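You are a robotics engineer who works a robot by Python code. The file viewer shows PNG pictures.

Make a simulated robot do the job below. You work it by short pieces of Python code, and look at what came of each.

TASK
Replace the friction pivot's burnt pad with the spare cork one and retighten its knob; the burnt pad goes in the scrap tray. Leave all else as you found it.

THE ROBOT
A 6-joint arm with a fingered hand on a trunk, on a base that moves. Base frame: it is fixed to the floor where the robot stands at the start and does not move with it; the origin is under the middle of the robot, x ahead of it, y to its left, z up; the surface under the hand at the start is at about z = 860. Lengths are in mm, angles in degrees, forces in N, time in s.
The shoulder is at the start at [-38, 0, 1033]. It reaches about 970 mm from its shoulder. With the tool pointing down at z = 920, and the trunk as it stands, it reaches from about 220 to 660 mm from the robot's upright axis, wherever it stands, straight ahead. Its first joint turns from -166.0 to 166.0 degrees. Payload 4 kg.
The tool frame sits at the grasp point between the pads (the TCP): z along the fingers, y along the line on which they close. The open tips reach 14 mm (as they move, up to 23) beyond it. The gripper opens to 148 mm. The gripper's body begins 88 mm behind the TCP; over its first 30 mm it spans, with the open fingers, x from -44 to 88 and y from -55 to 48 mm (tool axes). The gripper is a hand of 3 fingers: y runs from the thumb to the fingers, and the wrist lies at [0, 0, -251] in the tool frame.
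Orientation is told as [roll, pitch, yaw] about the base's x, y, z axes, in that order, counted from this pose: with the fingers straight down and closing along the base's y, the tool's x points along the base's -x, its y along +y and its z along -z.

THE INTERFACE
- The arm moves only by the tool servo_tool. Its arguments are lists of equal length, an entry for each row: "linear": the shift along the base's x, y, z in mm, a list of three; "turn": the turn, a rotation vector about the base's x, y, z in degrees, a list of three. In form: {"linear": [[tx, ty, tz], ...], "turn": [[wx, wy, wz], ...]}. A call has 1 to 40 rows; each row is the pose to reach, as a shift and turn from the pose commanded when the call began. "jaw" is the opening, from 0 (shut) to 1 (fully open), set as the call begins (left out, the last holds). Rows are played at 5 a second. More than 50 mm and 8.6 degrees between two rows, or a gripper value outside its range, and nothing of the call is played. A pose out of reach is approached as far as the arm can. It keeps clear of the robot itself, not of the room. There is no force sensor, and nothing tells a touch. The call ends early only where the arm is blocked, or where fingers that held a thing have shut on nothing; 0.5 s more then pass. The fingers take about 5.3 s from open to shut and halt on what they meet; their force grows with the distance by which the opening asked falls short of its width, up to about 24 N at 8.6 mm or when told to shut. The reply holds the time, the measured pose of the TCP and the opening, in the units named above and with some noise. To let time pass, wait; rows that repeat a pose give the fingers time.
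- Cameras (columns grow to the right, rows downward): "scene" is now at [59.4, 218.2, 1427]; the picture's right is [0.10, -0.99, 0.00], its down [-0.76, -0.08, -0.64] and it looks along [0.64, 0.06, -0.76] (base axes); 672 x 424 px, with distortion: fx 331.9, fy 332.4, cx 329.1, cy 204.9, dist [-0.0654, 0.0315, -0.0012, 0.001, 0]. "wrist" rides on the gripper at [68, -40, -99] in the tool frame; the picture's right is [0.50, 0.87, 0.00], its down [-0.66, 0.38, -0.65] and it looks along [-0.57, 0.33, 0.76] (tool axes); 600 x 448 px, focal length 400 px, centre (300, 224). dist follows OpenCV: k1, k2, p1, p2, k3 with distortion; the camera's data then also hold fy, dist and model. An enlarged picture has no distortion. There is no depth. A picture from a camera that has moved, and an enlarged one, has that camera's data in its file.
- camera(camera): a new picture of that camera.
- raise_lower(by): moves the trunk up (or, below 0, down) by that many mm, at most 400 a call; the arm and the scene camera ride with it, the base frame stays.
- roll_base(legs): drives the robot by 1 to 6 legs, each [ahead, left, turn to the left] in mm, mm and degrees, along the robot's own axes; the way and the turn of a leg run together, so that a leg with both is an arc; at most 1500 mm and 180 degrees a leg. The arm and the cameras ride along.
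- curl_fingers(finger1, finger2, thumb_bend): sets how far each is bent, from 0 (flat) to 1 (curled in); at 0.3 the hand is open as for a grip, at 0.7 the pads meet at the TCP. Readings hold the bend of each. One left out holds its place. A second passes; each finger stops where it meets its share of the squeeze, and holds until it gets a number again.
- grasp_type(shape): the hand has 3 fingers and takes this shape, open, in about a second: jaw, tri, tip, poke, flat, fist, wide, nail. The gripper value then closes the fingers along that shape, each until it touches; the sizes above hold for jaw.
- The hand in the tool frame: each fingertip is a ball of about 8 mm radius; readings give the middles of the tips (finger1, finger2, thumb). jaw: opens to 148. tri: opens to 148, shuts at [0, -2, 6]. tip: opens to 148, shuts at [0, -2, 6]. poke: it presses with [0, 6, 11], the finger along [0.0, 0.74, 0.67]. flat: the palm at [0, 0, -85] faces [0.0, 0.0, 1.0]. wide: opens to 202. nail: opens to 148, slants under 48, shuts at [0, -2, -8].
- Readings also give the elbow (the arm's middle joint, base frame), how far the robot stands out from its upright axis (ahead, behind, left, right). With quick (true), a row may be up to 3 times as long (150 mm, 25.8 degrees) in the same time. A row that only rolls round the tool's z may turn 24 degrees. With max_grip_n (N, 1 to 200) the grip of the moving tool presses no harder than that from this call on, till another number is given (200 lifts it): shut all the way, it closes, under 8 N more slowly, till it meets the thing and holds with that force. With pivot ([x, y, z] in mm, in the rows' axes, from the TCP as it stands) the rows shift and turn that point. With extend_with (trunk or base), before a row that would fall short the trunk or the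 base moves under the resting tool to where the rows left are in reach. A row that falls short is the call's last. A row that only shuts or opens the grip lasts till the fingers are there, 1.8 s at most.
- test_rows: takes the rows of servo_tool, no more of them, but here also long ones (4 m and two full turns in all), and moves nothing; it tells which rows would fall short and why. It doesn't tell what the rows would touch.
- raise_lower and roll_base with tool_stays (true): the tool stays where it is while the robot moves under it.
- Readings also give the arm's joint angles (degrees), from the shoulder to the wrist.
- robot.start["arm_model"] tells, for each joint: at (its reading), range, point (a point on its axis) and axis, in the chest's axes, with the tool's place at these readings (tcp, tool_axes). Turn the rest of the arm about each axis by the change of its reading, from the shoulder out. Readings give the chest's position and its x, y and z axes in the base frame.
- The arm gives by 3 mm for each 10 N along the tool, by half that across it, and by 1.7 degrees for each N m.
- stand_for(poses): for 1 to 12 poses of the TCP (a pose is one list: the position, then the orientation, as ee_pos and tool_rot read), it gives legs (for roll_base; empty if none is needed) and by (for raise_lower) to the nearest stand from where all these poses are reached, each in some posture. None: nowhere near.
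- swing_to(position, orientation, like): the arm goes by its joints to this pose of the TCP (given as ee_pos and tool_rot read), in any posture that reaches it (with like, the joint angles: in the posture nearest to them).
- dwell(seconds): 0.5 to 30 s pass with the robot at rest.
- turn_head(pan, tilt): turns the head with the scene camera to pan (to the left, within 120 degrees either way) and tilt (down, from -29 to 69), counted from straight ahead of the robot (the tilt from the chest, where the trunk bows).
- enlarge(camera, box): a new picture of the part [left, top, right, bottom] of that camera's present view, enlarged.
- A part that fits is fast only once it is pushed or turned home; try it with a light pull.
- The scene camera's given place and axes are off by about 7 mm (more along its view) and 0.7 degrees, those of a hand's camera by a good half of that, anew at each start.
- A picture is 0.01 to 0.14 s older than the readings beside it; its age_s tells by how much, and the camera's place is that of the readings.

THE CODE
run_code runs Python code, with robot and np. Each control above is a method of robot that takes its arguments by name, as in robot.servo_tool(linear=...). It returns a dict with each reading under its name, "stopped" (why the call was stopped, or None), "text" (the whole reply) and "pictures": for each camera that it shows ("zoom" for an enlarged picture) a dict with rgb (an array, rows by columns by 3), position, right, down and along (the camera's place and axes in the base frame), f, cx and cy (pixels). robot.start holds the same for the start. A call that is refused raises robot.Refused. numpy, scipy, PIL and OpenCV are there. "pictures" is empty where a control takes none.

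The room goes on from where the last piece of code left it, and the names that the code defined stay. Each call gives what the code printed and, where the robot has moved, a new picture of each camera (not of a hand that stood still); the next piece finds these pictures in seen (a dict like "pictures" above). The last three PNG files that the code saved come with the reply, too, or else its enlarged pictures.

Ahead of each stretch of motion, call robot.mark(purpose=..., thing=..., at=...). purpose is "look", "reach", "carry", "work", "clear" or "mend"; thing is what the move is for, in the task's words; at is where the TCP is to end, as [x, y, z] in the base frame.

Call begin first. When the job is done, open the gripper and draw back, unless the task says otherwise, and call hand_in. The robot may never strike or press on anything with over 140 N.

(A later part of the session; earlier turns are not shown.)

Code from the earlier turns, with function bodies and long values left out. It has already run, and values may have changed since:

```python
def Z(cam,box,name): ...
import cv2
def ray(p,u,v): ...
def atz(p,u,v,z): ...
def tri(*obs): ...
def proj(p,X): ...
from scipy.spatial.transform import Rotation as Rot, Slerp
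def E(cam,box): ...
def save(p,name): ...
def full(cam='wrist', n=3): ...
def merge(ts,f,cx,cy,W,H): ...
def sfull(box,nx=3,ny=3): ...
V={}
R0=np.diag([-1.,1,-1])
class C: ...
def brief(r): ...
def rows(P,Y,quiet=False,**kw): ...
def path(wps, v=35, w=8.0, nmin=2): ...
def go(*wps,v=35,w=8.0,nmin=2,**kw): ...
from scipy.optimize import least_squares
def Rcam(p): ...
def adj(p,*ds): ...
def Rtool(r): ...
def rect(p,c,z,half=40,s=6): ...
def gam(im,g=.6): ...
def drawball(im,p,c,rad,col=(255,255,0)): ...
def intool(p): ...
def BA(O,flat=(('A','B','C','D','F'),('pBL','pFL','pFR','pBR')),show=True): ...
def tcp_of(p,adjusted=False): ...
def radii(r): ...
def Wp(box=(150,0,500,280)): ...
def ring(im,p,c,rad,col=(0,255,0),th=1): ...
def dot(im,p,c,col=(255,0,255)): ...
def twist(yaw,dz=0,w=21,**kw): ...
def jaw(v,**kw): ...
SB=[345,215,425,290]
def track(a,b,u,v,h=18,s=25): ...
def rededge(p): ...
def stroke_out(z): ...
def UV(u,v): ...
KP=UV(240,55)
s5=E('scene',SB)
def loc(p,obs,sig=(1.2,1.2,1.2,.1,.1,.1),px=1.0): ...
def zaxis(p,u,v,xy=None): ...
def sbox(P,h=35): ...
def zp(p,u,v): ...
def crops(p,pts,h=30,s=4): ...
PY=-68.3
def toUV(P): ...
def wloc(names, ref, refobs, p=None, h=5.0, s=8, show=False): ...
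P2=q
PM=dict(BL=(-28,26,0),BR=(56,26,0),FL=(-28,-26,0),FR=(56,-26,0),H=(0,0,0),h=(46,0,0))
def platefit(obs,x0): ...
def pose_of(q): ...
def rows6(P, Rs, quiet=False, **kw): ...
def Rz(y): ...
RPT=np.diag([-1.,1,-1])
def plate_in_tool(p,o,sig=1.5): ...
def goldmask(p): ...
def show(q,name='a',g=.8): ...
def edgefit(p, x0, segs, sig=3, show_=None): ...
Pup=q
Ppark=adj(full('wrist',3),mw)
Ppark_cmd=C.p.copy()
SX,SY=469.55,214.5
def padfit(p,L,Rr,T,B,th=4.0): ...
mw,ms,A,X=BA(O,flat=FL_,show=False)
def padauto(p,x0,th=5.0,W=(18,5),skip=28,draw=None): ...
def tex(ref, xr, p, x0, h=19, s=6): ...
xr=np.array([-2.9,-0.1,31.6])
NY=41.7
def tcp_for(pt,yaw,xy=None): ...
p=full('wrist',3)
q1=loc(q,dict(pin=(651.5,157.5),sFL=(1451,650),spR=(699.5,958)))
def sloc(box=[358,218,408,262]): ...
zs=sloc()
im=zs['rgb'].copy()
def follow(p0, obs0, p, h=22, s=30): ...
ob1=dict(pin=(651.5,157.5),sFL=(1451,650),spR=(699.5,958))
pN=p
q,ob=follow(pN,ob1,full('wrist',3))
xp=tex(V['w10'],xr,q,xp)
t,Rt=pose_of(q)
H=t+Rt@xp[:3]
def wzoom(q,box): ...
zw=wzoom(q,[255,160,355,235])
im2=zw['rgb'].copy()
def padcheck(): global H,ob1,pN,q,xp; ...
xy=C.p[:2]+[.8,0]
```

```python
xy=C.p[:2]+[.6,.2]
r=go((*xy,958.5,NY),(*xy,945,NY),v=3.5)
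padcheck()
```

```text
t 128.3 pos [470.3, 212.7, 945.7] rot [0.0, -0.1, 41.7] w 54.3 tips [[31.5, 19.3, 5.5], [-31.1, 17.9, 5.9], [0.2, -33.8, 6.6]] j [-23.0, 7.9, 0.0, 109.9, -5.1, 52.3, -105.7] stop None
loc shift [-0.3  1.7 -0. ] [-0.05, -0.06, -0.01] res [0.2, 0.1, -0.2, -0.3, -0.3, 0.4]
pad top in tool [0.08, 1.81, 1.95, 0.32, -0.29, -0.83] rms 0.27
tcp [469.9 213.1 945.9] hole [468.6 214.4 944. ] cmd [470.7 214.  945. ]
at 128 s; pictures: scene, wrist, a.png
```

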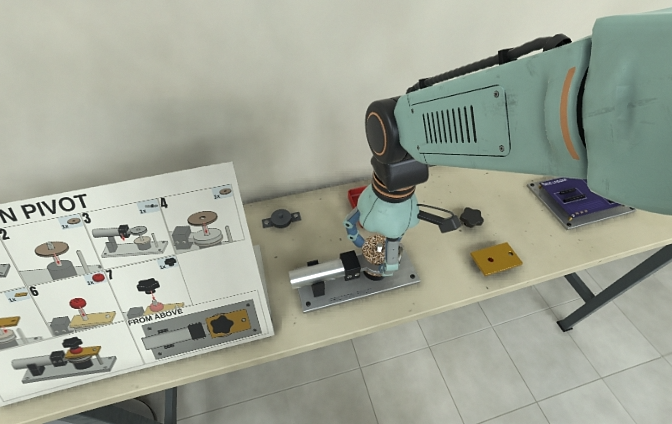

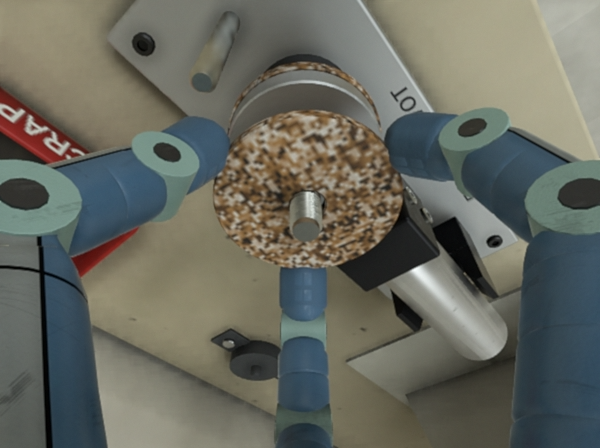

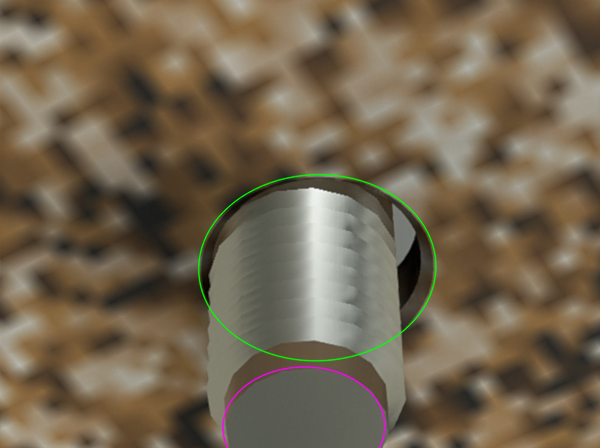

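```python
xy=C.p[:2]+[.5,0]
r=go((*xy,942,NY),(*xy,920.6,NY),v=5)
ob1.pop('spR',None)
padcheck();save(E('scene',SB),'b')
```

```text
t 129.8 pos [471.3, 212.7, 922.4] rot [0.1, 0.0, 41.7] w 54.4 tips [[31.2, 17.8, 6.6], [-31.1, 17.9, 5.9], [0.2, -33.8, 6.6]] j [-22.8, 10.0, 0.0, 111.3, -5.3, 48.8, -105.6] stop None
lost pin (-24.3, 25.0, 0.67)
loc shift [-0.3  0.2  0.3] [-0.01, 0.01, 0.0] res [0.0, 0.0]
pad top in tool [0.03, 1.87, 1.83, 0.16, 0.15, -0.78] rms 0.3
tcp [470.8 213.1 921.9] hole [469.5 214.5 920.1] cmd [471.2 214.  920.6]
at 130 s; pictures: scene, wrist, a.png, b.png
```

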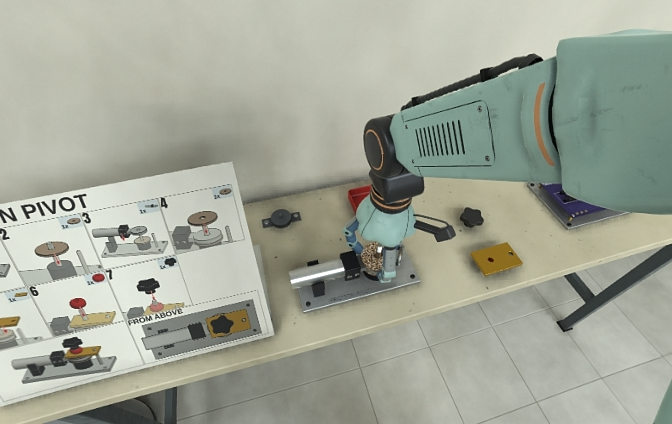

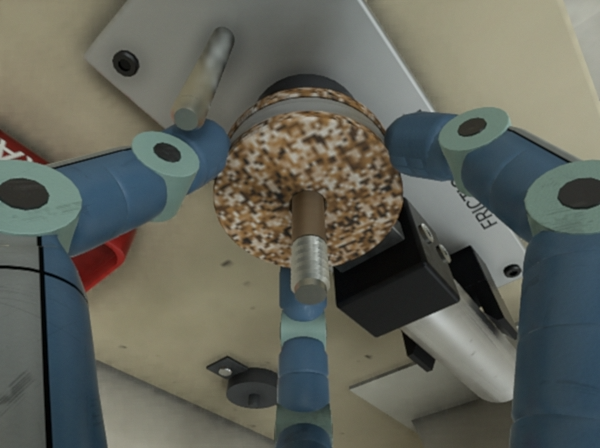

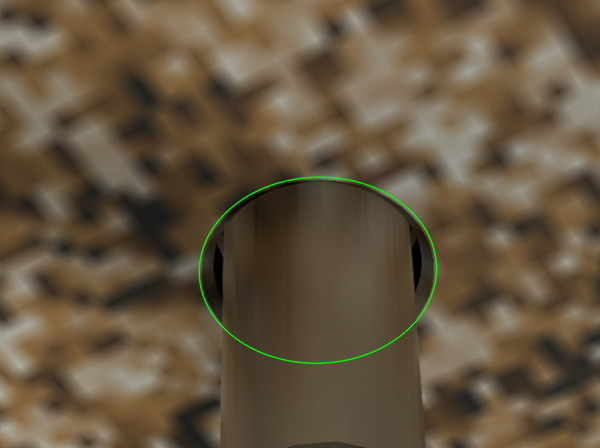

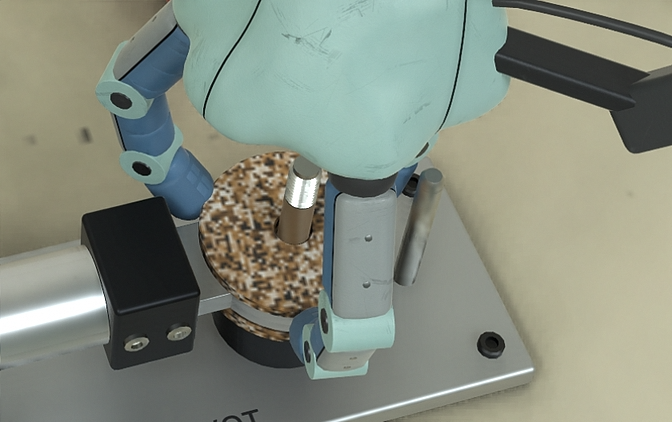

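```python
b=plate_in_tool(Ppark,dict(BL=(1286,265),FR=(452,678),BR=(852,826),h=(695,705),H=(881,389)),sig=.3)
want=np.array([17.0,-12.8,3.5])
d=Rz(PY).as_matrix()@R0@(b[:3]-want);PG=Ppark_cmd+d;print(PG,b[5])
robot.mark(purpose='clear',thing="spare cork pad",at=[SX,SY,975])
r=jaw(0.47,quiet=True)
r=go((*C.p[:2],950,NY),v=18,quiet=True)
robot.mark(purpose='reach',thing="pressure plate",at=PG.tolist())
GY=PY+b[5]
r=go((SX,SY,982,35),(*UV(70,-10),985,-5),(*UV(190,-28),960,-55),(*PG[:2],915,GY),v=32,jaw=0.62,quiet=True)
r=go((*PG,GY),v=9)
q=adj(full('wrist',3),mw)
def predplate(p,x): 
    c=intool(p);R=RPT@Rot.from_euler('xyz',x[3:],degrees=True).as_matrix()
    return {n:proj(c,x[:3]+R@np.array(PM[n],float)) for n in PM}
SEG=[((-28,-10,0),(-28,22,0)),((-22,26,0),(50,26,0)),((56,22,0),(56,-22,0)),((50,-26,0),(-15,-26,0))]
show(q)
print([track(Ppark,q,*uv,h=25,s=60) for uv in((1286,265),(452,678),(852,826),(695,705))])
```

```text
plate in tool [ 18.7 -14.    6.4   0.2  -0.3   1.2] res [ 0.4  0.6 -0.5  1.2  0.7 -0.2 -0.1 -1.9 -0.5  0.   0.8 -1.1]
[526.2 -17.  883.4] 1.1747097371105109
t 136.7 pos [525.7, -18.2, 881.2] rot [-0.1, 0.3, -67.1] w 90.6 tips [[46.8, 27.0, 6.7], [-46.7, 26.3, 5.7], [0.6, -53.1, 5.8]] j [8.9, 16.7, 0.0, 107.4, 2.6, 45.6, -33.3] stop None
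[(-60.0, -41.2, 0.72), (-11.7, 38.2, 0.99), (37.5, -8.5, 0.7), (-3.9, 40.3, 0.97)]
at 137 s; pictures: scene, wrist, a.png
```

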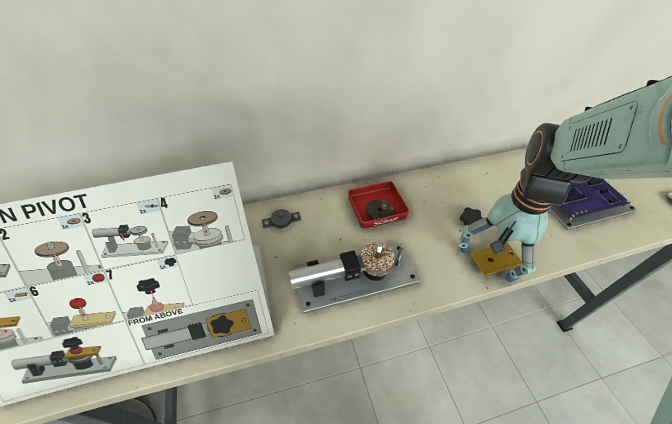

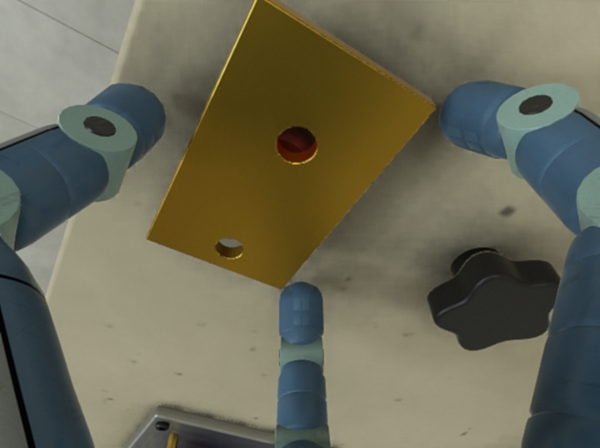

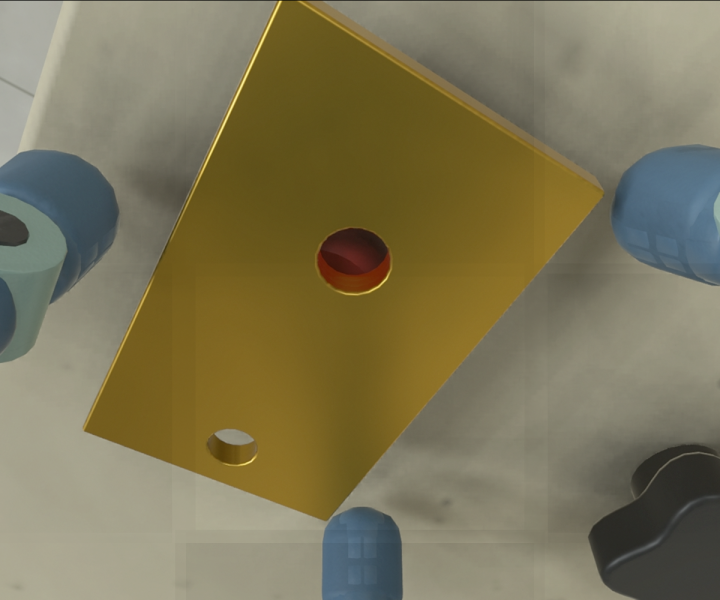

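```python
b=plate_in_tool(q,dict(BL=(1306,321),FR=(440.5,717),BR=(845,869),h=(688,745),H=(890,435)),sig=.5)
b2=edgefit(q,b,SEG)
SEG2=[((-28,-10,0),(-28,22,0)),((5,26,0),(35,26,0)),((56,15,0),(56,-22,0)),((52,-26,0),(35,-26,0)),((3,-26,0),(-18,-26,0))]
edgefit(q,b,SEG2)
edgefit(Pup,[18.4,-13.2,4.8,-1.3,1.8,.4],SEG2)
edgefit(P2,[16.7,-11.8,8.8,-.5,-1.5,-.4],SEG2)
print(tcp_of(q,True))
```

```text
plate in tool [ 17.3 -12.1   1.4   0.2  -0.8  -0.3] res [-0.1  0.5 -1.4 -0.3  1.2 -0.2  1.  -0.4 -0.4  0.2  0.4 -1.6]
plate in tool [ 17.8 -12.4   0.7  -0.1  -0.6  -0.5] rms 0.38 40
plate in tool [ 17.7 -12.4   0.8  -0.1  -0.6  -0.5] rms 0.24 50
plate in tool [ 18.8 -13.4   4.4  -1.8   2.1   0.3] rms 0.33 50
plate in tool [ 17.2 -12.5   7.4  -0.   -0.7  -0.1] rms 1.33 50
(array([523.8, -17. , 882.4]), [-0.07, 0.34, -67.08])
at 137 s; pictures: none, as the robot has not moved
```

```python
r=rows([C.p+[0,0,2.0]],[C.yaw],quiet=True,max_grip_n=200)
q=adj(full('wrist',3),mw);b=edgefit(q,b2+[0,0,2,0,0,0],SEG);b=edgefit(q,b,SEG)
if 1.8<b[2]<4.3:
    r=robot.curl_fingers(finger1=0.58,finger2=0.58,thumb_bend=0.52);C.last=r;brief(r);print(r['bend'])
    q=adj(full('wrist',3),mw);b=edgefit(q,b+[0,-.7,0,0,0,0],SEG2);b=edgefit(q,b,SEG2)
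show(q)
```

```text
plate in tool [ 17.8 -12.4   3.2  -0.1  -0.5  -0.5] rms 0.35 40
plate in tool [ 17.8 -12.4   3.2  -0.1  -0.6  -0.5] rms 0.38 40
t 138.6 pos [524.5, -18.1, 884.8] rot [0.0, 0.2, -67.1] w 53.4 tips [[26.5, 18.7, 7.6], [-25.2, 17.2, 7.0], [0.1, -44.7, 4.7]] j [8.9, 16.4, 0.0, 107.3, 2.5, 45.9, -33.3] stop None
[0.57, 0.57, 0.51]
plate in tool [ 17.4 -13.9   3.8  -0.1  -1.   -0.7] rms 1.22 50
plate in tool [ 17.5 -14.2   3.6   0.4  -0.8  -0.3] rms 0.81 50
at 139 s; pictures: scene, wrist, a.png
```

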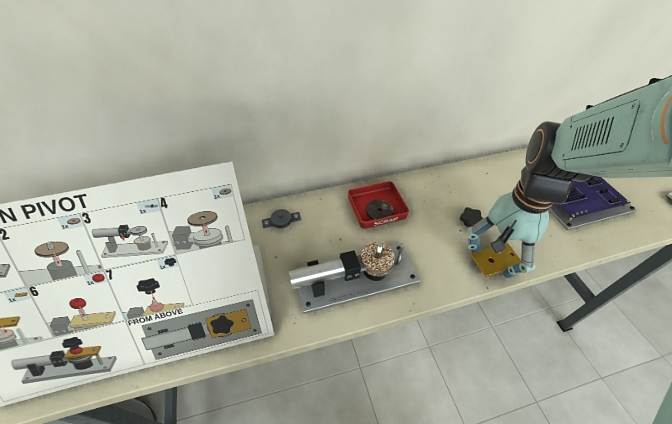

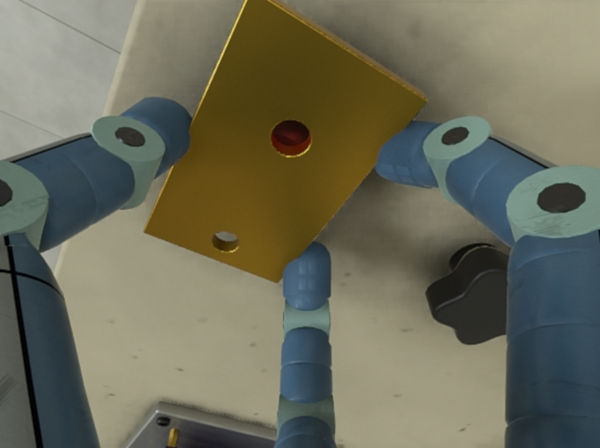

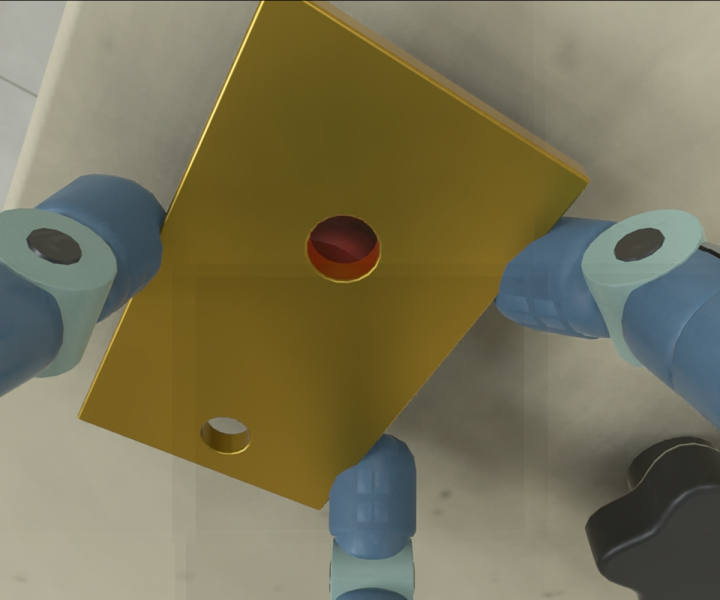

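```python
SEG2=[((-28,-10,0),(-28,22,0)),((7,26,0),(30,26,0)),((56,15,0),(56,-22,0)),((52,-26,0),(36,-26,0)),((3,-26,0),(-18,-26,0))]
T=tcp_for(b,PY)
robot.mark(purpose='carry',thing="pressure plate",at=[*T,930])
r=go((*C.p[:2],895,C.yaw),v=2.5);print(r['bend'])
q=adj(full('wrist',3),mw)
for i in range(3): b=edgefit(q,b,SEG2)
show(q)
```

```text
t 139.9 pos [524.2, -18.4, 894.5] rot [0.0, 0.2, -67.1] w 53.4 tips [[28.2, 16.7, 7.3], [-25.5, 17.1, 5.9], [-0.1, -46.3, 6.5]] j [8.9, 15.5, 0.0, 106.8, 2.5, 47.3, -33.3] stop None
[0.57, 0.58, 0.5]
plate in tool [ 17.6 -14.8   3.8   0.5  -1.   -0.1] rms 0.83 50
plate in tool [ 17.6 -14.8   3.7   0.5  -1.   -0.1] rms 0.24 50
plate in tool [ 17.6 -14.8   3.7   0.4  -1.   -0.1] rms 0.25 50
at 140 s; pictures: scene, wrist, a.png
```

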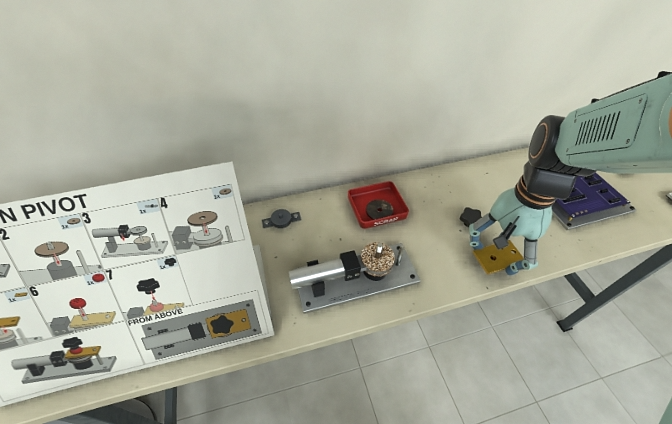

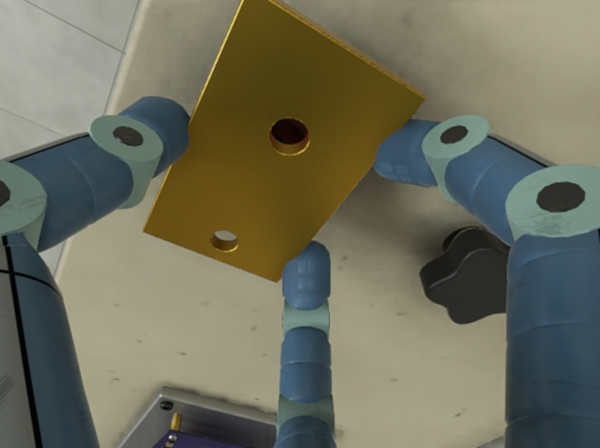

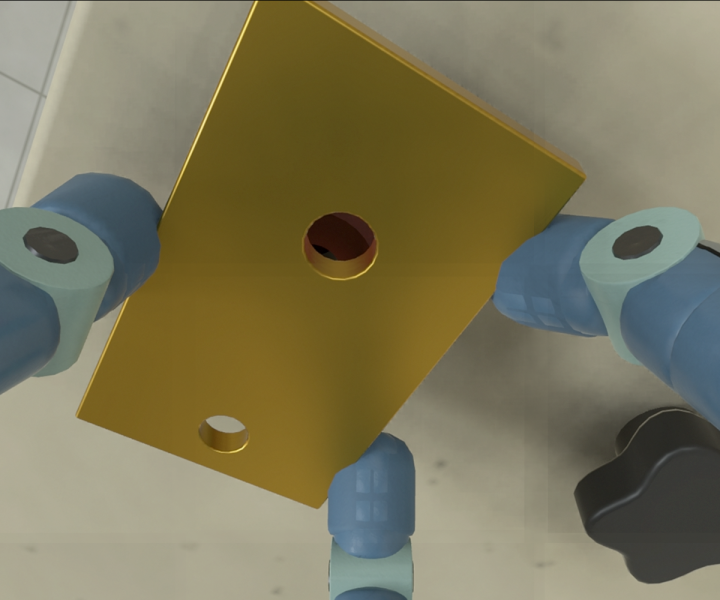

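```python
YP=PY-b[5];T=tcp_for(b,YP)
r=go((*UV(215,-26),935,C.yaw),(*UV(140,-5),980,YP),(*UV(45,12),986,YP),(*T,982,YP),(*T,970.5,YP),v=24);print(r['bend'])
p=full('wrist',3);q=adj(p,mw)
for i in range(3): b=edgefit(q,b,SEG2)
ns=('A','sFR','stud','F');pp=[np.round(proj(q,X[n])) for n in ns];print(pp)
save(crops(q,pp,50,2),'b');show(q);save(E('scene',[345,205,425,285]),'c')
```

```text
t 143.0 pos [489.4, 202.6, 969.2] rot [0.1, -0.2, -68.2] w 53.4 tips [[28.2, 16.7, 7.3], [-25.5, 17.1, 5.9], [-0.1, -46.3, 6.5]] j [-21.2, 8.0, 0.0, 105.3, -4.8, 56.8, 1.8] stop None
[0.57, 0.58, 0.5]
plate in tool [ 17.6 -14.8   3.9   0.6  -1.2  -0.2] rms 0.27 50
plate in tool [ 17.6 -14.8   3.9   0.6  -1.2  -0.1] rms 0.3 50
plate in tool [ 17.6 -14.8   3.8   0.6  -1.1  -0.1] rms 0.28 50
[array([1490.,  167.]), array([541., 349.]), array([883., 373.]), array([126., 670.])]
at 143 s; pictures: scene, wrist, b.png, a.png, c.png
```

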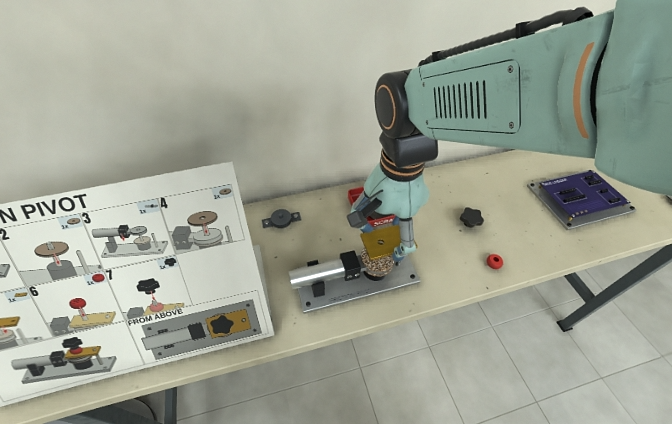

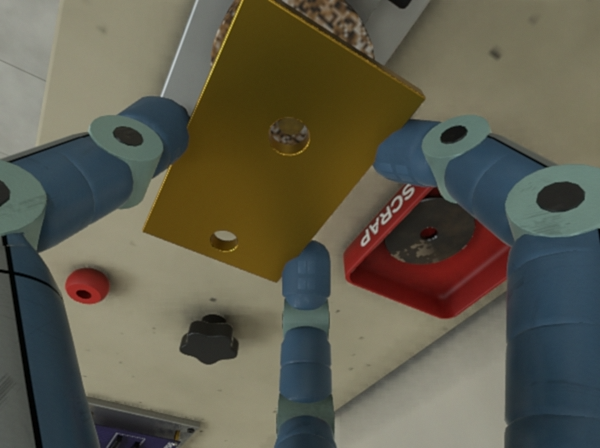

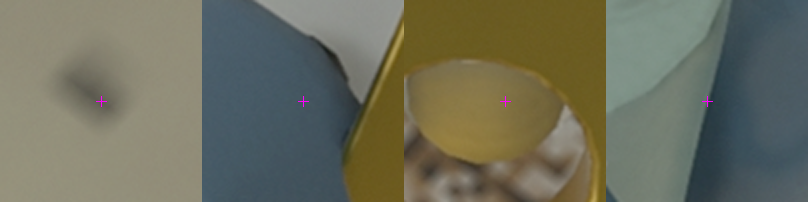

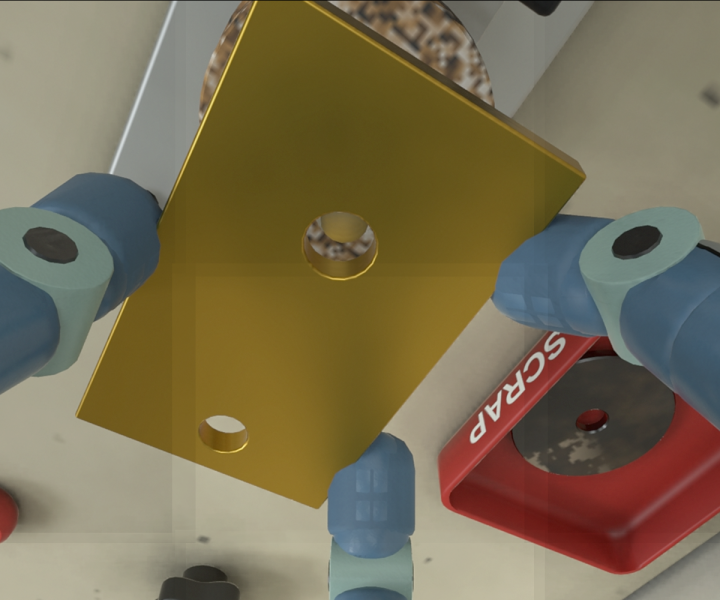

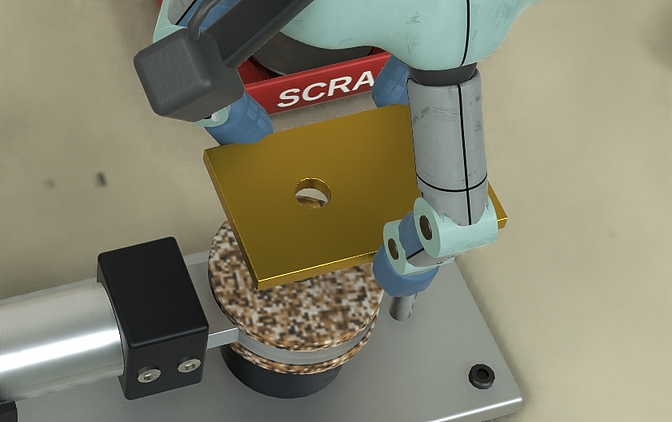

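```python
q=loc(adj(p,mw),dict(stud=(873.3,368.5),A=(1483.5,162.5)))
def holes(q,b):
    t,Rt=pose_of(q);R=RPT@Rot.from_euler('xyz',b[3:],degrees=True).as_matrix()
    H=t+Rt@b[:3];h=t+Rt@(b[:3]+R@[46,0,0]);print('tcp',t,'H',H,'d',X['stud'][:2]-H[:2],'h',h,'d',X['pin'][:2]-h[:2]);return H,h
H,h=holes(q,b)
zs=sloc();im=zs['rgb'].copy();ring(im,zs,H,6);ring(im,zs,X['stud'],4,(255,0,255))
zw=wzoom(q,[245,100,335,168]);im2=gam(zw['rgb'],.8).copy();ring(im2,zw,H,6);ring(im2,zw,X['stud'],4,(255,0,255))
save(np.hstack([im[:,100:550],im2[:im.shape[0]]]),'a')
```

```text
loc shift [0.8 0.6 0.4] [-0.04, 0.02, 0.05] res [-0.0, -0.2, 0.2, 0.4]
tcp [489.  203.7 969.1] H [468.7 214.5 965.2] d [ 0.9 -0. ] h [485.6 171.8 966.2] d [ 1.1 -0.1]
loc shift [-0.1 -0.1  0.2] [0.03, 0.02, 0.07] res [-0.1, 0.2, 0.1, -0.3]
at 143 s; pictures: a.png
```

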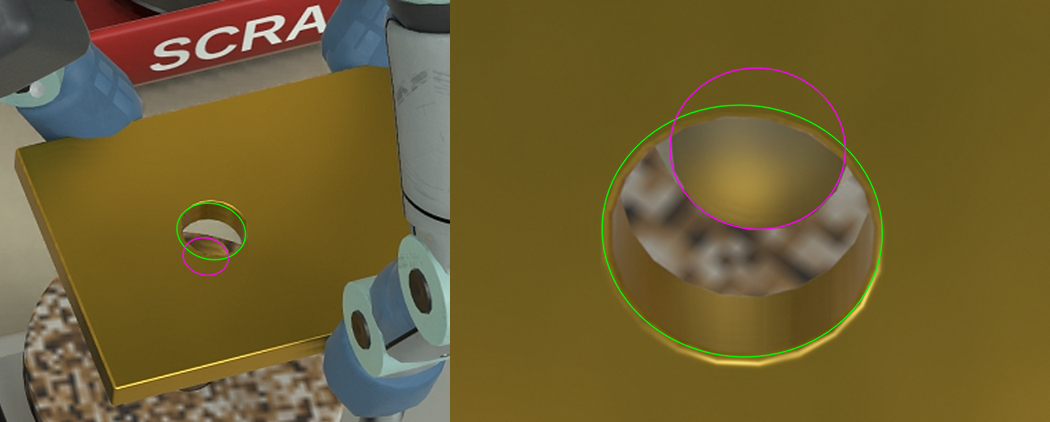

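```python
pP=p
xy=C.p[:2]+[.5,0]
r=go((*xy,968.5,YP),(*xy,962,YP),v=2.5);print(r['bend'])
p=full('wrist',3);q,ob=follow(pP,dict(A=(1483.5,162.5)),p)
for i in range(2): b=edgefit(q,b,SEG2)
H,h=holes(q,b)
zw=wzoom(q,[245,100,335,168]);im2=gam(zw['rgb'],.8).copy();ring(im2,zw,H,6);ring(im2,zw,X['stud'],4,(255,0,255));save(im2,'a')
```

```text
t 144.0 pos [489.1, 203.3, 961.2] rot [0.1, -0.2, -68.2] w 53.4 tips [[28.2, 16.7, 7.3], [-25.5, 17.1, 5.9], [-0.1, -46.3, 6.5]] j [-21.1, 8.6, 0.0, 105.8, -4.8, 55.6, 1.8] stop None
[0.57, 0.58, 0.5]
loc shift [-0.2  0.6 -0. ] [0.01, 0.01, -0.0] res [0.0, -0.0]
plate in tool [ 17.6 -14.8   3.8   0.6  -1.2  -0.2] rms 1.13 50
plate in tool [ 17.6 -14.8   3.8   0.5  -1.1  -0.2] rms 1.1 50
tcp [489.6 203.8 960.7] H [469.3 214.7 956.8] d [ 0.2 -0.2] h [486.3 171.9 957.9] d [ 0.5 -0.2]
at 144 s; pictures: scene, wrist, a.png
```

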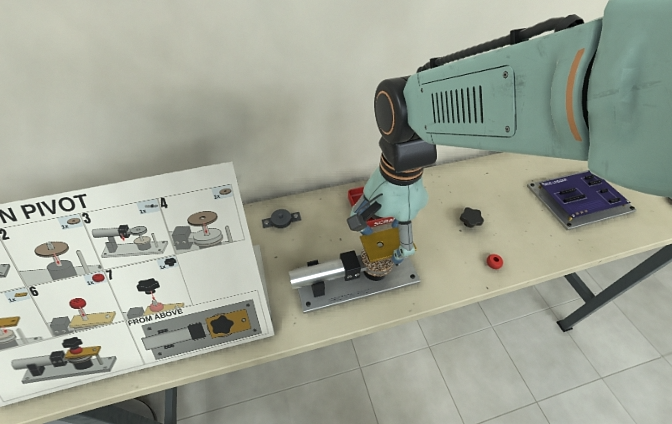

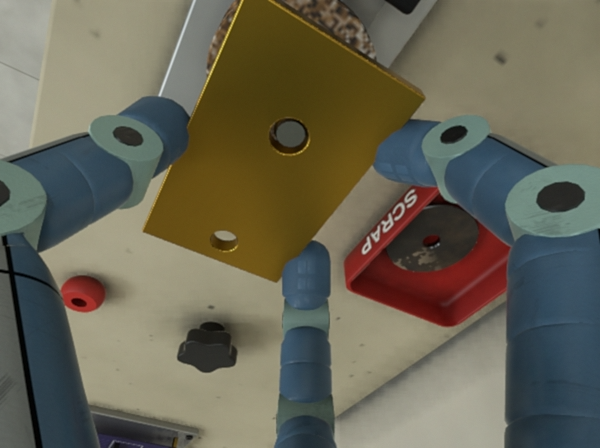

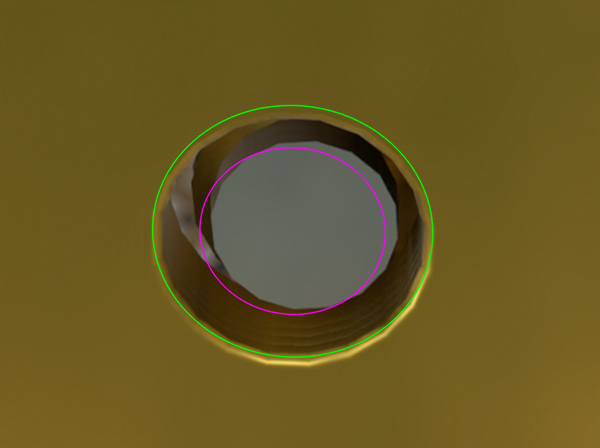

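```python
xy=C.p[:2]+[.3,.4]
r=go((*xy,959,YP),(*xy,941.5,YP),v=4);print(r['bend'])
p=full('wrist',3);q,ob=follow(pP,dict(A=(1483.5,162.5)),p)
for i in range(2): b=edgefit(q,b,SEG2)
H,h=holes(q,b)
ims=[]
for box in([245,105,335,180],[190,215,260,268]):
    zw=wzoom(q,box);im2=gam(zw['rgb'],.8).copy();ring(im2,zw,H,6);ring(im2,zw,X['stud'],4,(255,0,255));ring(im2,zw,h,5);ring(im2,zw,X['pin'],3,(255,0,255));ims.append(im2[:,100:500])
save(np.hstack(ims),'a')
```

```text
t 145.8 pos [490.2, 203.7, 941.7] rot [0.1, -0.1, -68.1] w 52.8 tips [[27.0, 15.1, 5.7], [-25.0, 15.6, 5.7], [-0.1, -46.3, 6.5]] j [-20.9, 10.3, 0.0, 107.0, -4.9, 52.9, 1.9] stop None
[0.58, 0.58, 0.5]
loc shift [ 0.3 -0.2  0.1] [-0.01, -0.0, 0.0] res [0.0, 0.0]
plate in tool [ 17.7 -15.1   3.4   0.7  -0.2  -0.1] rms 1.28 50
plate in tool [ 17.7 -15.3   3.2   0.9   0.    0.1] rms 1.35 50
tcp [490.5 204.1 942. ] H [469.7 214.9 938.8] d [-0.2 -0.4] h [486.9 172.2 938.8] d [-0.2 -0.5]
at 146 s; pictures: scene, wrist, a.png
```

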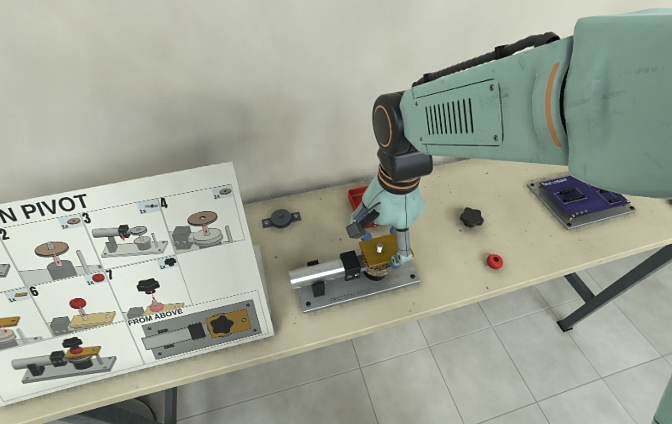

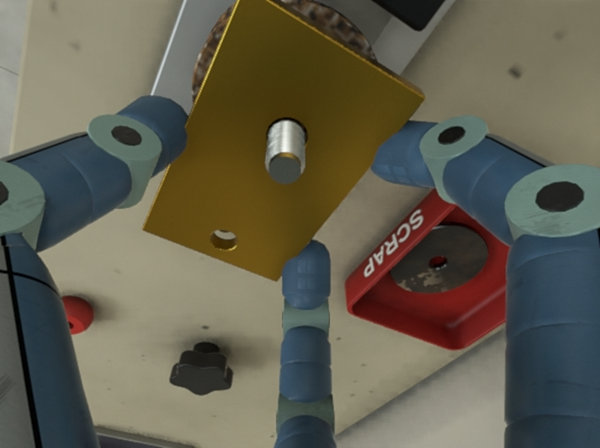

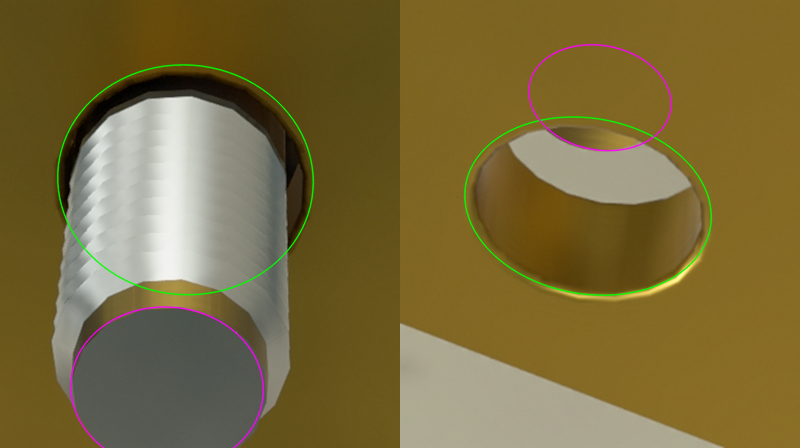

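```python
xy=C.p[:2]+[-.1,-.2]
r=go((*xy,931.3,YP),v=3);print(r['bend'])
p=full('wrist',3);q,ob=follow(pP,dict(A=(1483.5,162.5)),p)
for i in range(2): b=edgefit(q,b,SEG2)
H,h=holes(q,b);show(q)
if abs(h[2]-H[2])<2 and h[2]<931:
    robot.mark(purpose='clear',thing="pressure plate",at=[*xy,975])
    r=robot.curl_fingers(finger1=0.44,finger2=0.44,thumb_bend=0.45);C.last=r;brief(r)
    save(E('scene',SB),'b')
```

```text
t 147.2 pos [487.1, 201.4, 931.7] rot [0.0, 0.2, -68.2] w 54.7 tips [[30.0, 20.1, 6.6], [-31.7, 20.4, 5.3], [-0.6, -43.0, 5.9]] j [-20.8, 10.7, 0.0, 108.1, -4.9, 51.4, 1.9] stop None
[0.55, 0.54, 0.52]
loc shift [0.3 1.2 0.5] [0.01, 0.03, 0.01] res [0.1, -0.0]
plate in tool [ 17.4 -16.1   4.    0.5  -0.2  -0.2] rms 1.26 25
plate in tool [ 17.4 -16.1   4.    0.7  -0.2  -0.1] rms 1.34 25
tcp [487.3 203.3 932.5] H [465.9 213.5 928.5] d [3.6 1. ] h [483.  170.7 928.7] d [3.7 1. ]
t 148.3 pos [490.1, 203.1, 932.2] rot [0.1, 0.1, -68.2] w 81.2 tips [[48.8, 28.6, 5.5], [-48.8, 28.8, 6.5], [0.1, -55.4, 5.8]] j [-20.9, 10.8, 0.0, 107.8, -5.0, 51.4, 1.9] stop None
at 148 s; pictures: scene, wrist, a.png, b.png
```

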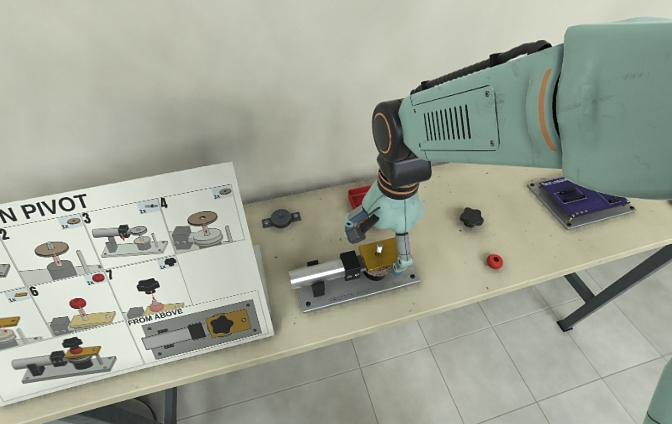

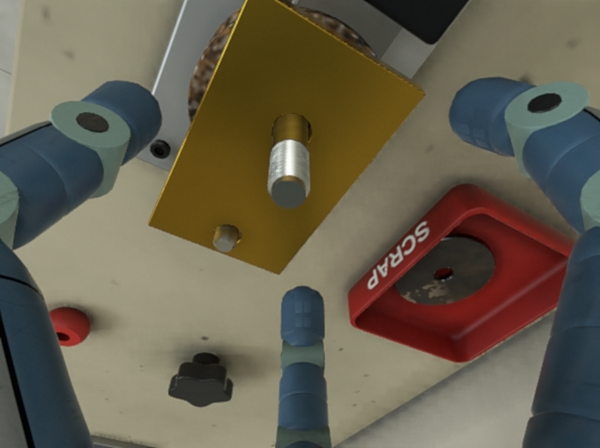

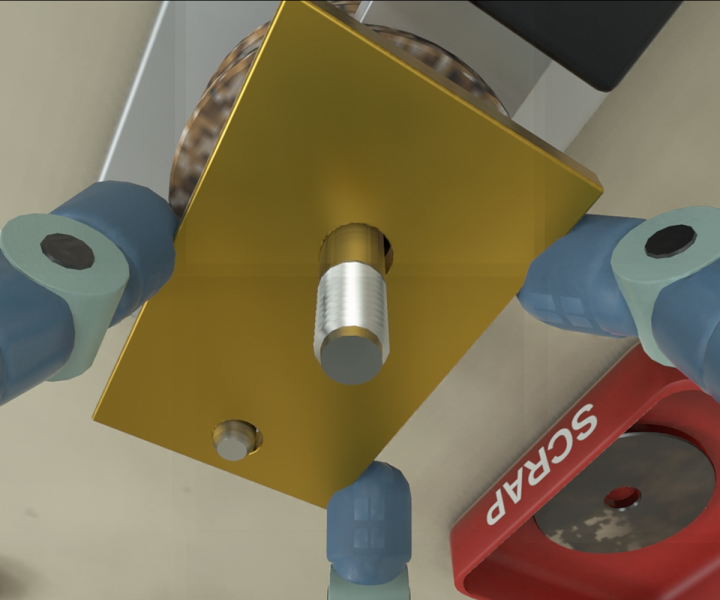

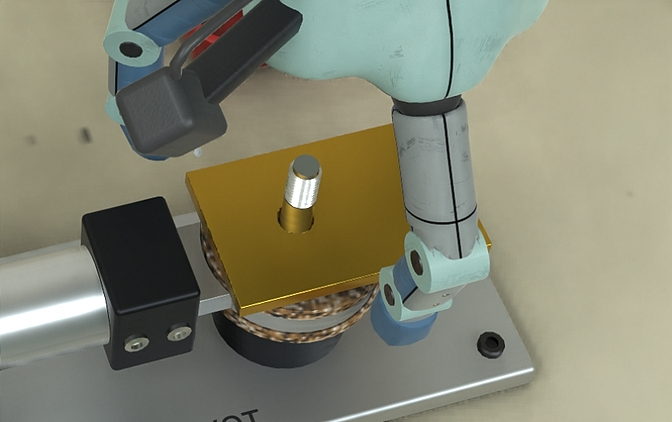

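```python
r=go((*C.p[:2],960,YP),v=18,quiet=True)
SG=np.array([513.3,-19.5])
robot.mark(purpose='reach',thing="red spring under the knob",at=[*SG,876])
r=go((*UV(60,8),975,-55),(*UV(190,-35),945,-20),(*SG,915,-10),(*SG,900,-10),v=30,jaw=0.33)
p=full('wrist',3);q=adj(p,mw);print(tcp_of(q,True))
def redmask(p):
    im=cv2.GaussianBlur(p['rgb'].astype(np.float32),(0,0),1);return ((im[...,0]>2.0*im[...,1])&(im[...,0]>25)&(im[...,2]>.55*im[...,1])).astype(np.uint8)
def springdraw(p,x):
    c=intool(p);im=gam(p['rgb'],.7).copy()
    ring(im,c,x,5.5);ring(im,c,x,12);ring(im,c,np.array(x)+[0,0,8],15.5,(255,255,0));return im
zw=E('wrist',[240,120,360,215]);t,Rt=pose_of(q);x=Rt.T@(np.array([*SG,876.3])-t);print(x)
save(springdraw(zw,x),'a')
```

```text
t 151.7 pos [513.5, -19.3, 899.1] rot [-0.1, 0.2, -9.8] w 49.0 tips [[28.2, 15.2, 5.9], [-28.6, 16.0, 6.3], [-0.3, -32.0, 5.7]] j [9.3, 13.7, 0.0, 109.1, 2.4, 46.9, -90.8] stop None
(array([512.5, -19. , 899.6]), [-0.06, 0.19, -9.94])
[-0.9 -0.3 23.3]
at 152 s; pictures: scene, wrist, a.png
```

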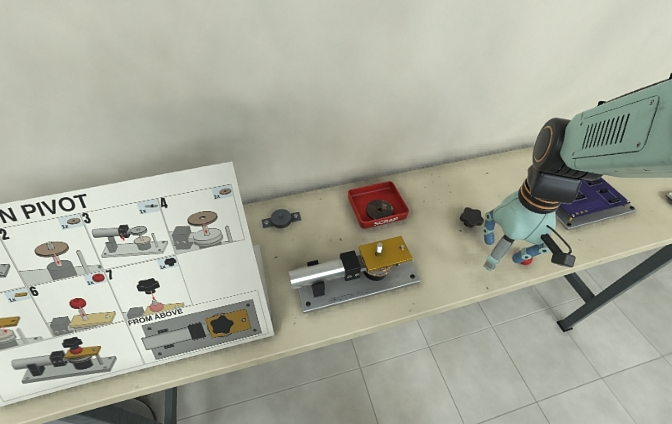

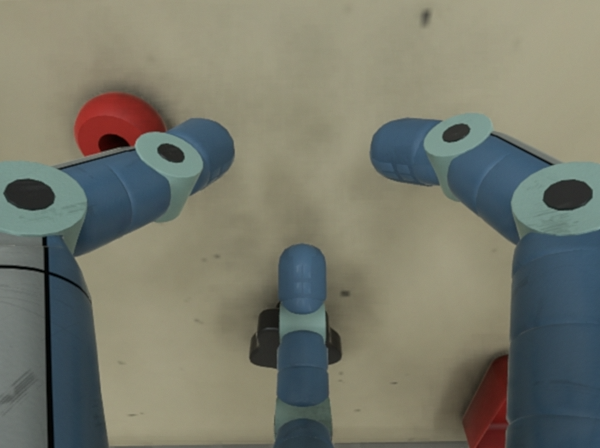

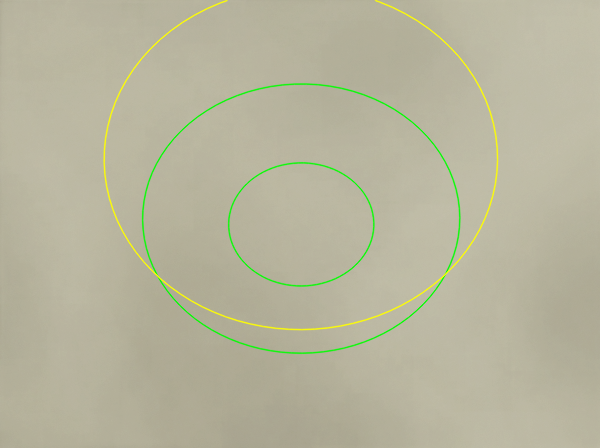

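```python
zw=adj(E('wrist',[55,75,185,175]),mw)
c=atz(q,114*3,145*3,876.3);print(c,toUV(c))
im=gam(zw['rgb'],.8).copy();ring(im,zw,c,5.5);ring(im,zw,c,12);ring(im,zw,c-[0,0,8],15.5,(255,255,0));save(im,'a')
zs=adj(E('scene',sbox([540,-60,880],45)),ms);im=zs['rgb'].copy();ring(im,zs,c-[0,0,8],15.5,(255,255,0));ring(im,zs,(*KP,886),25);save(im,'b')
save(E('scene',[255,175,440,320]),'c')
```

```text
[526.3 -82.5 876.3] [296.9 -56.9]
at 152 s; pictures: a.png, b.png, c.png
```

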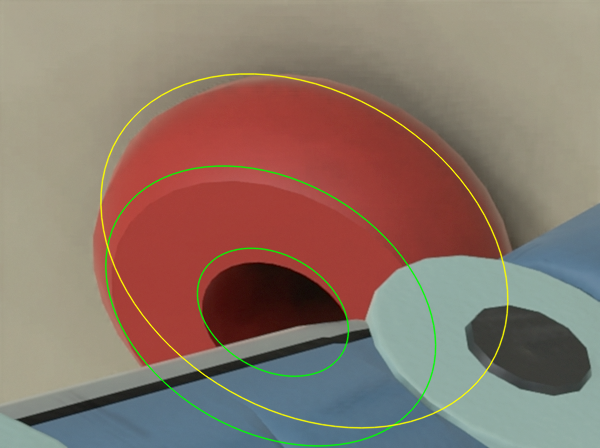

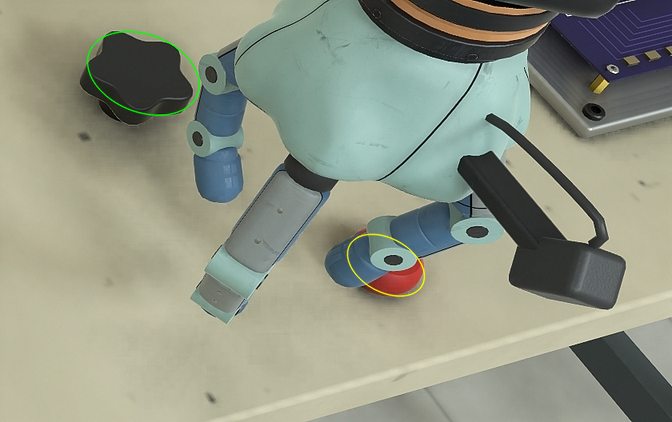

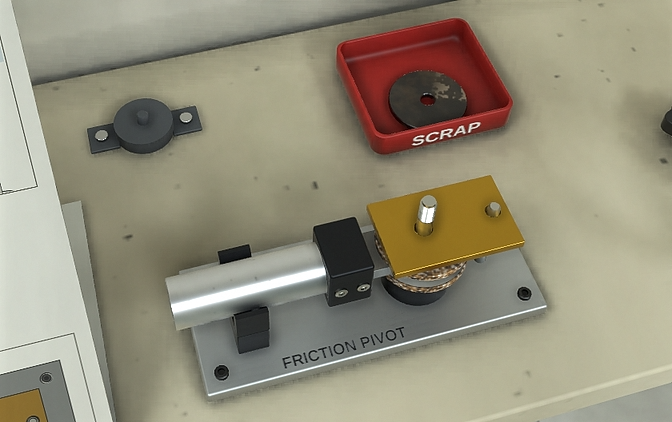

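```python
print('logger corner',toUV(atz(zs,580,135,862)))
SG=np.array([527.2,-82.5])
robot.mark(purpose='reach',thing="red spring under the knob",at=[*SG,876])
r=go((518,-42,906,-10),(525,-73,906,-10),(*SG,898,-10),v=20)
zw=E('wrist',[240,120,360,215]);q=adj(zw,mw);t,Rt=pose_of(q);x=Rt.T@(np.array([*SG,876.3])-t);print(t,x)
save(springdraw(zw,x),'a')
```

```text
logger corner [435.2 -18.6]
t 153.6 pos [526.8, -82.8, 897.7] rot [-0.1, 0.1, -9.9] w 49.0 tips [[28.2, 15.2, 5.9], [-28.6, 16.0, 6.3], [-0.3, -32.0, 5.7]] j [16.8, 17.3, 0.0, 103.4, 4.0, 49.3, -99.1] stop None
[527.  -83.2 897.6] [-0.2  0.7 21.3]
at 154 s; pictures: scene, wrist, a.png
```

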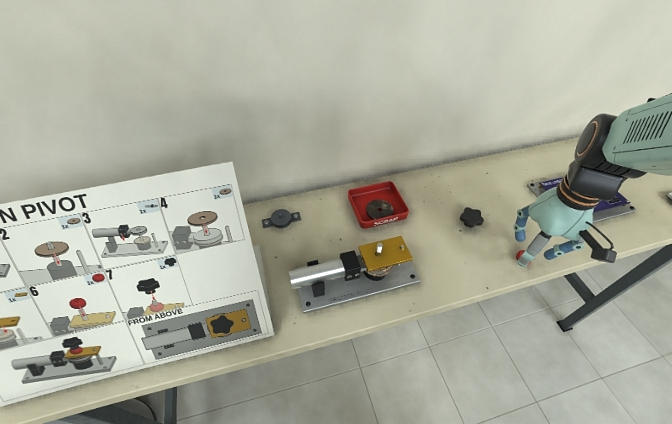

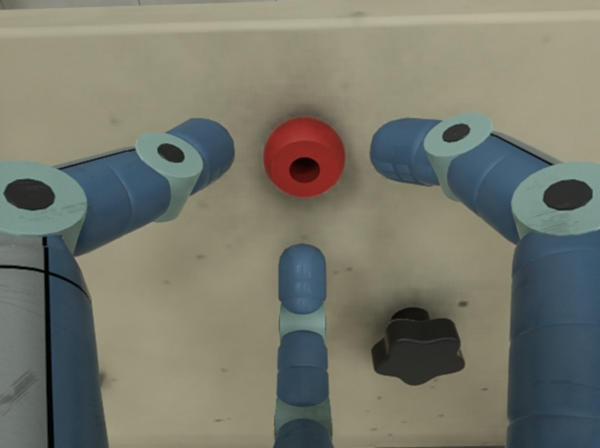

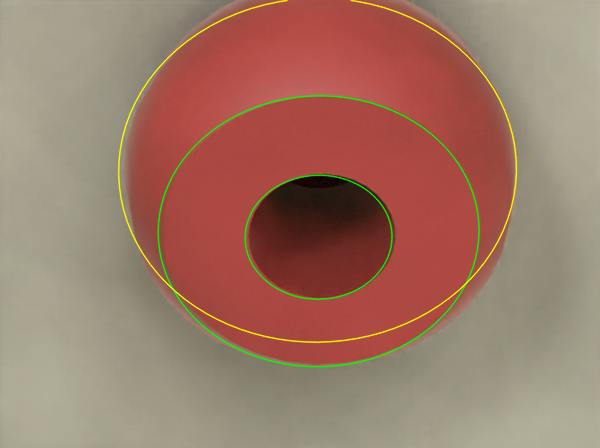

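```python
r=go((SG[0]+.1,SG[1]+.5,876.5,-10),v=8)
r=jaw(0,max_grip_n=12);print(radii(r))
SPB=[240,140,370,250]
def springfit(p,x0):
    c=intool(p);im=cv2.GaussianBlur(p['rgb'][...,0].astype(np.float32),(0,0),1.0);g=np.log(im+8);x=np.array(x0,float)
    th=np.linspace(0,2*np.pi,60,endpoint=False);M=5.5*np.stack([np.cos(th),np.sin(th),0*th],1)
    for W in(35,8):
        u=proj(c,M+x);n=u-proj(c,x);n/=np.linalg.norm(n,axis=1)[:,None];k=np.arange(-W,W+.1,.5)
        pr=cv2.remap(g,(u[:,:1]+k*n[:,:1]).astype(np.float32),(u[:,1:]+k*n[:,1:]).astype(np.float32),cv2.INTER_LINEAR)
        gr=pr[:,4:]-pr[:,:-4];U=u+k[gr.argmax(1)+2][:,None]*n
        s=least_squares(lambda y:np.r_[((proj(c,M+y)-U)*n).sum(1),(y[2]-x0[2])*20],x,loss='soft_l1');x=s.x
    print('spring top in tool',np.round(x,2).tolist(),'med res',np.median(np.abs(s.fun)).round(2));return x
if 22<r['gripper_width']<34:
    z0=E('wrist',SPB);zt_=(tcp_of(z0)[0][2]+r['ee_pos'][2]+876.5)/3-876.3
    xs=springfit(z0,[0,0,zt_])
    T=tcp_for(xs,60)
    robot.mark(purpose='carry',thing="red spring under the knob",at=[*T,941])
    r=go((*C.p[:2],905,-8),(*UV(200,-38),965,18),(*UV(50,-8),995,54),(*T,992,60),(*T,978,60),v=32)
    p=full('wrist',3);q=adj(p,mw);z1=E('wrist',SPB);xs=springfit(z1,xs)
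    ns=('pin','sFL','A','spR');pp=[np.round(proj(q,X[n])) for n in ns];print(pp)
    save(np.hstack([springdraw(z0,xs),springdraw(z1,xs)]),'a');save(crops(q,pp,50,2),'b')
```

```text
t 154.9 pos [526.6, -82.9, 875.2] rot [-0.1, 0.1, -9.9] w 49.0 tips [[28.2, 15.2, 5.9], [-28.6, 16.0, 6.3], [-0.3, -32.0, 5.7]] j [16.7, 19.4, 0.0, 104.5, 4.2, 46.1, -99.2] stop None
t 156.4 pos [526.7, -82.8, 875.2] rot [-0.1, 0.1, -9.9] w 25.8 tips [[17.8, 11.5, 5.1], [-17.3, 10.0, 4.8], [0.0, -18.2, 5.1]] j [16.7, 19.4, 0.0, 104.6, 4.2, 46.1, -99.2] stop None
[21.2, 20.0, 18.2]
spring top in tool [-0.21, 1.11, -0.69] med res 0.57
t 159.5 pos [471.0, 212.6, 976.7] rot [0.0, 0.0, 59.9] w 25.9 tips [[18.2, 9.9, 5.2], [-17.3, 10.0, 4.8], [0.0, -18.2, 5.1]] j [-23.5, 5.9, 0.0, 107.1, -5.0, 57.3, -123.9] stop None
spring top in tool [0.2, 0.86, -0.99] med res 0.65
[array([760.,  77.]), array([1256.,  739.]), array([581., 555.]), array([463., 879.])]
at 159 s; pictures: scene, wrist, a.png, b.png
```

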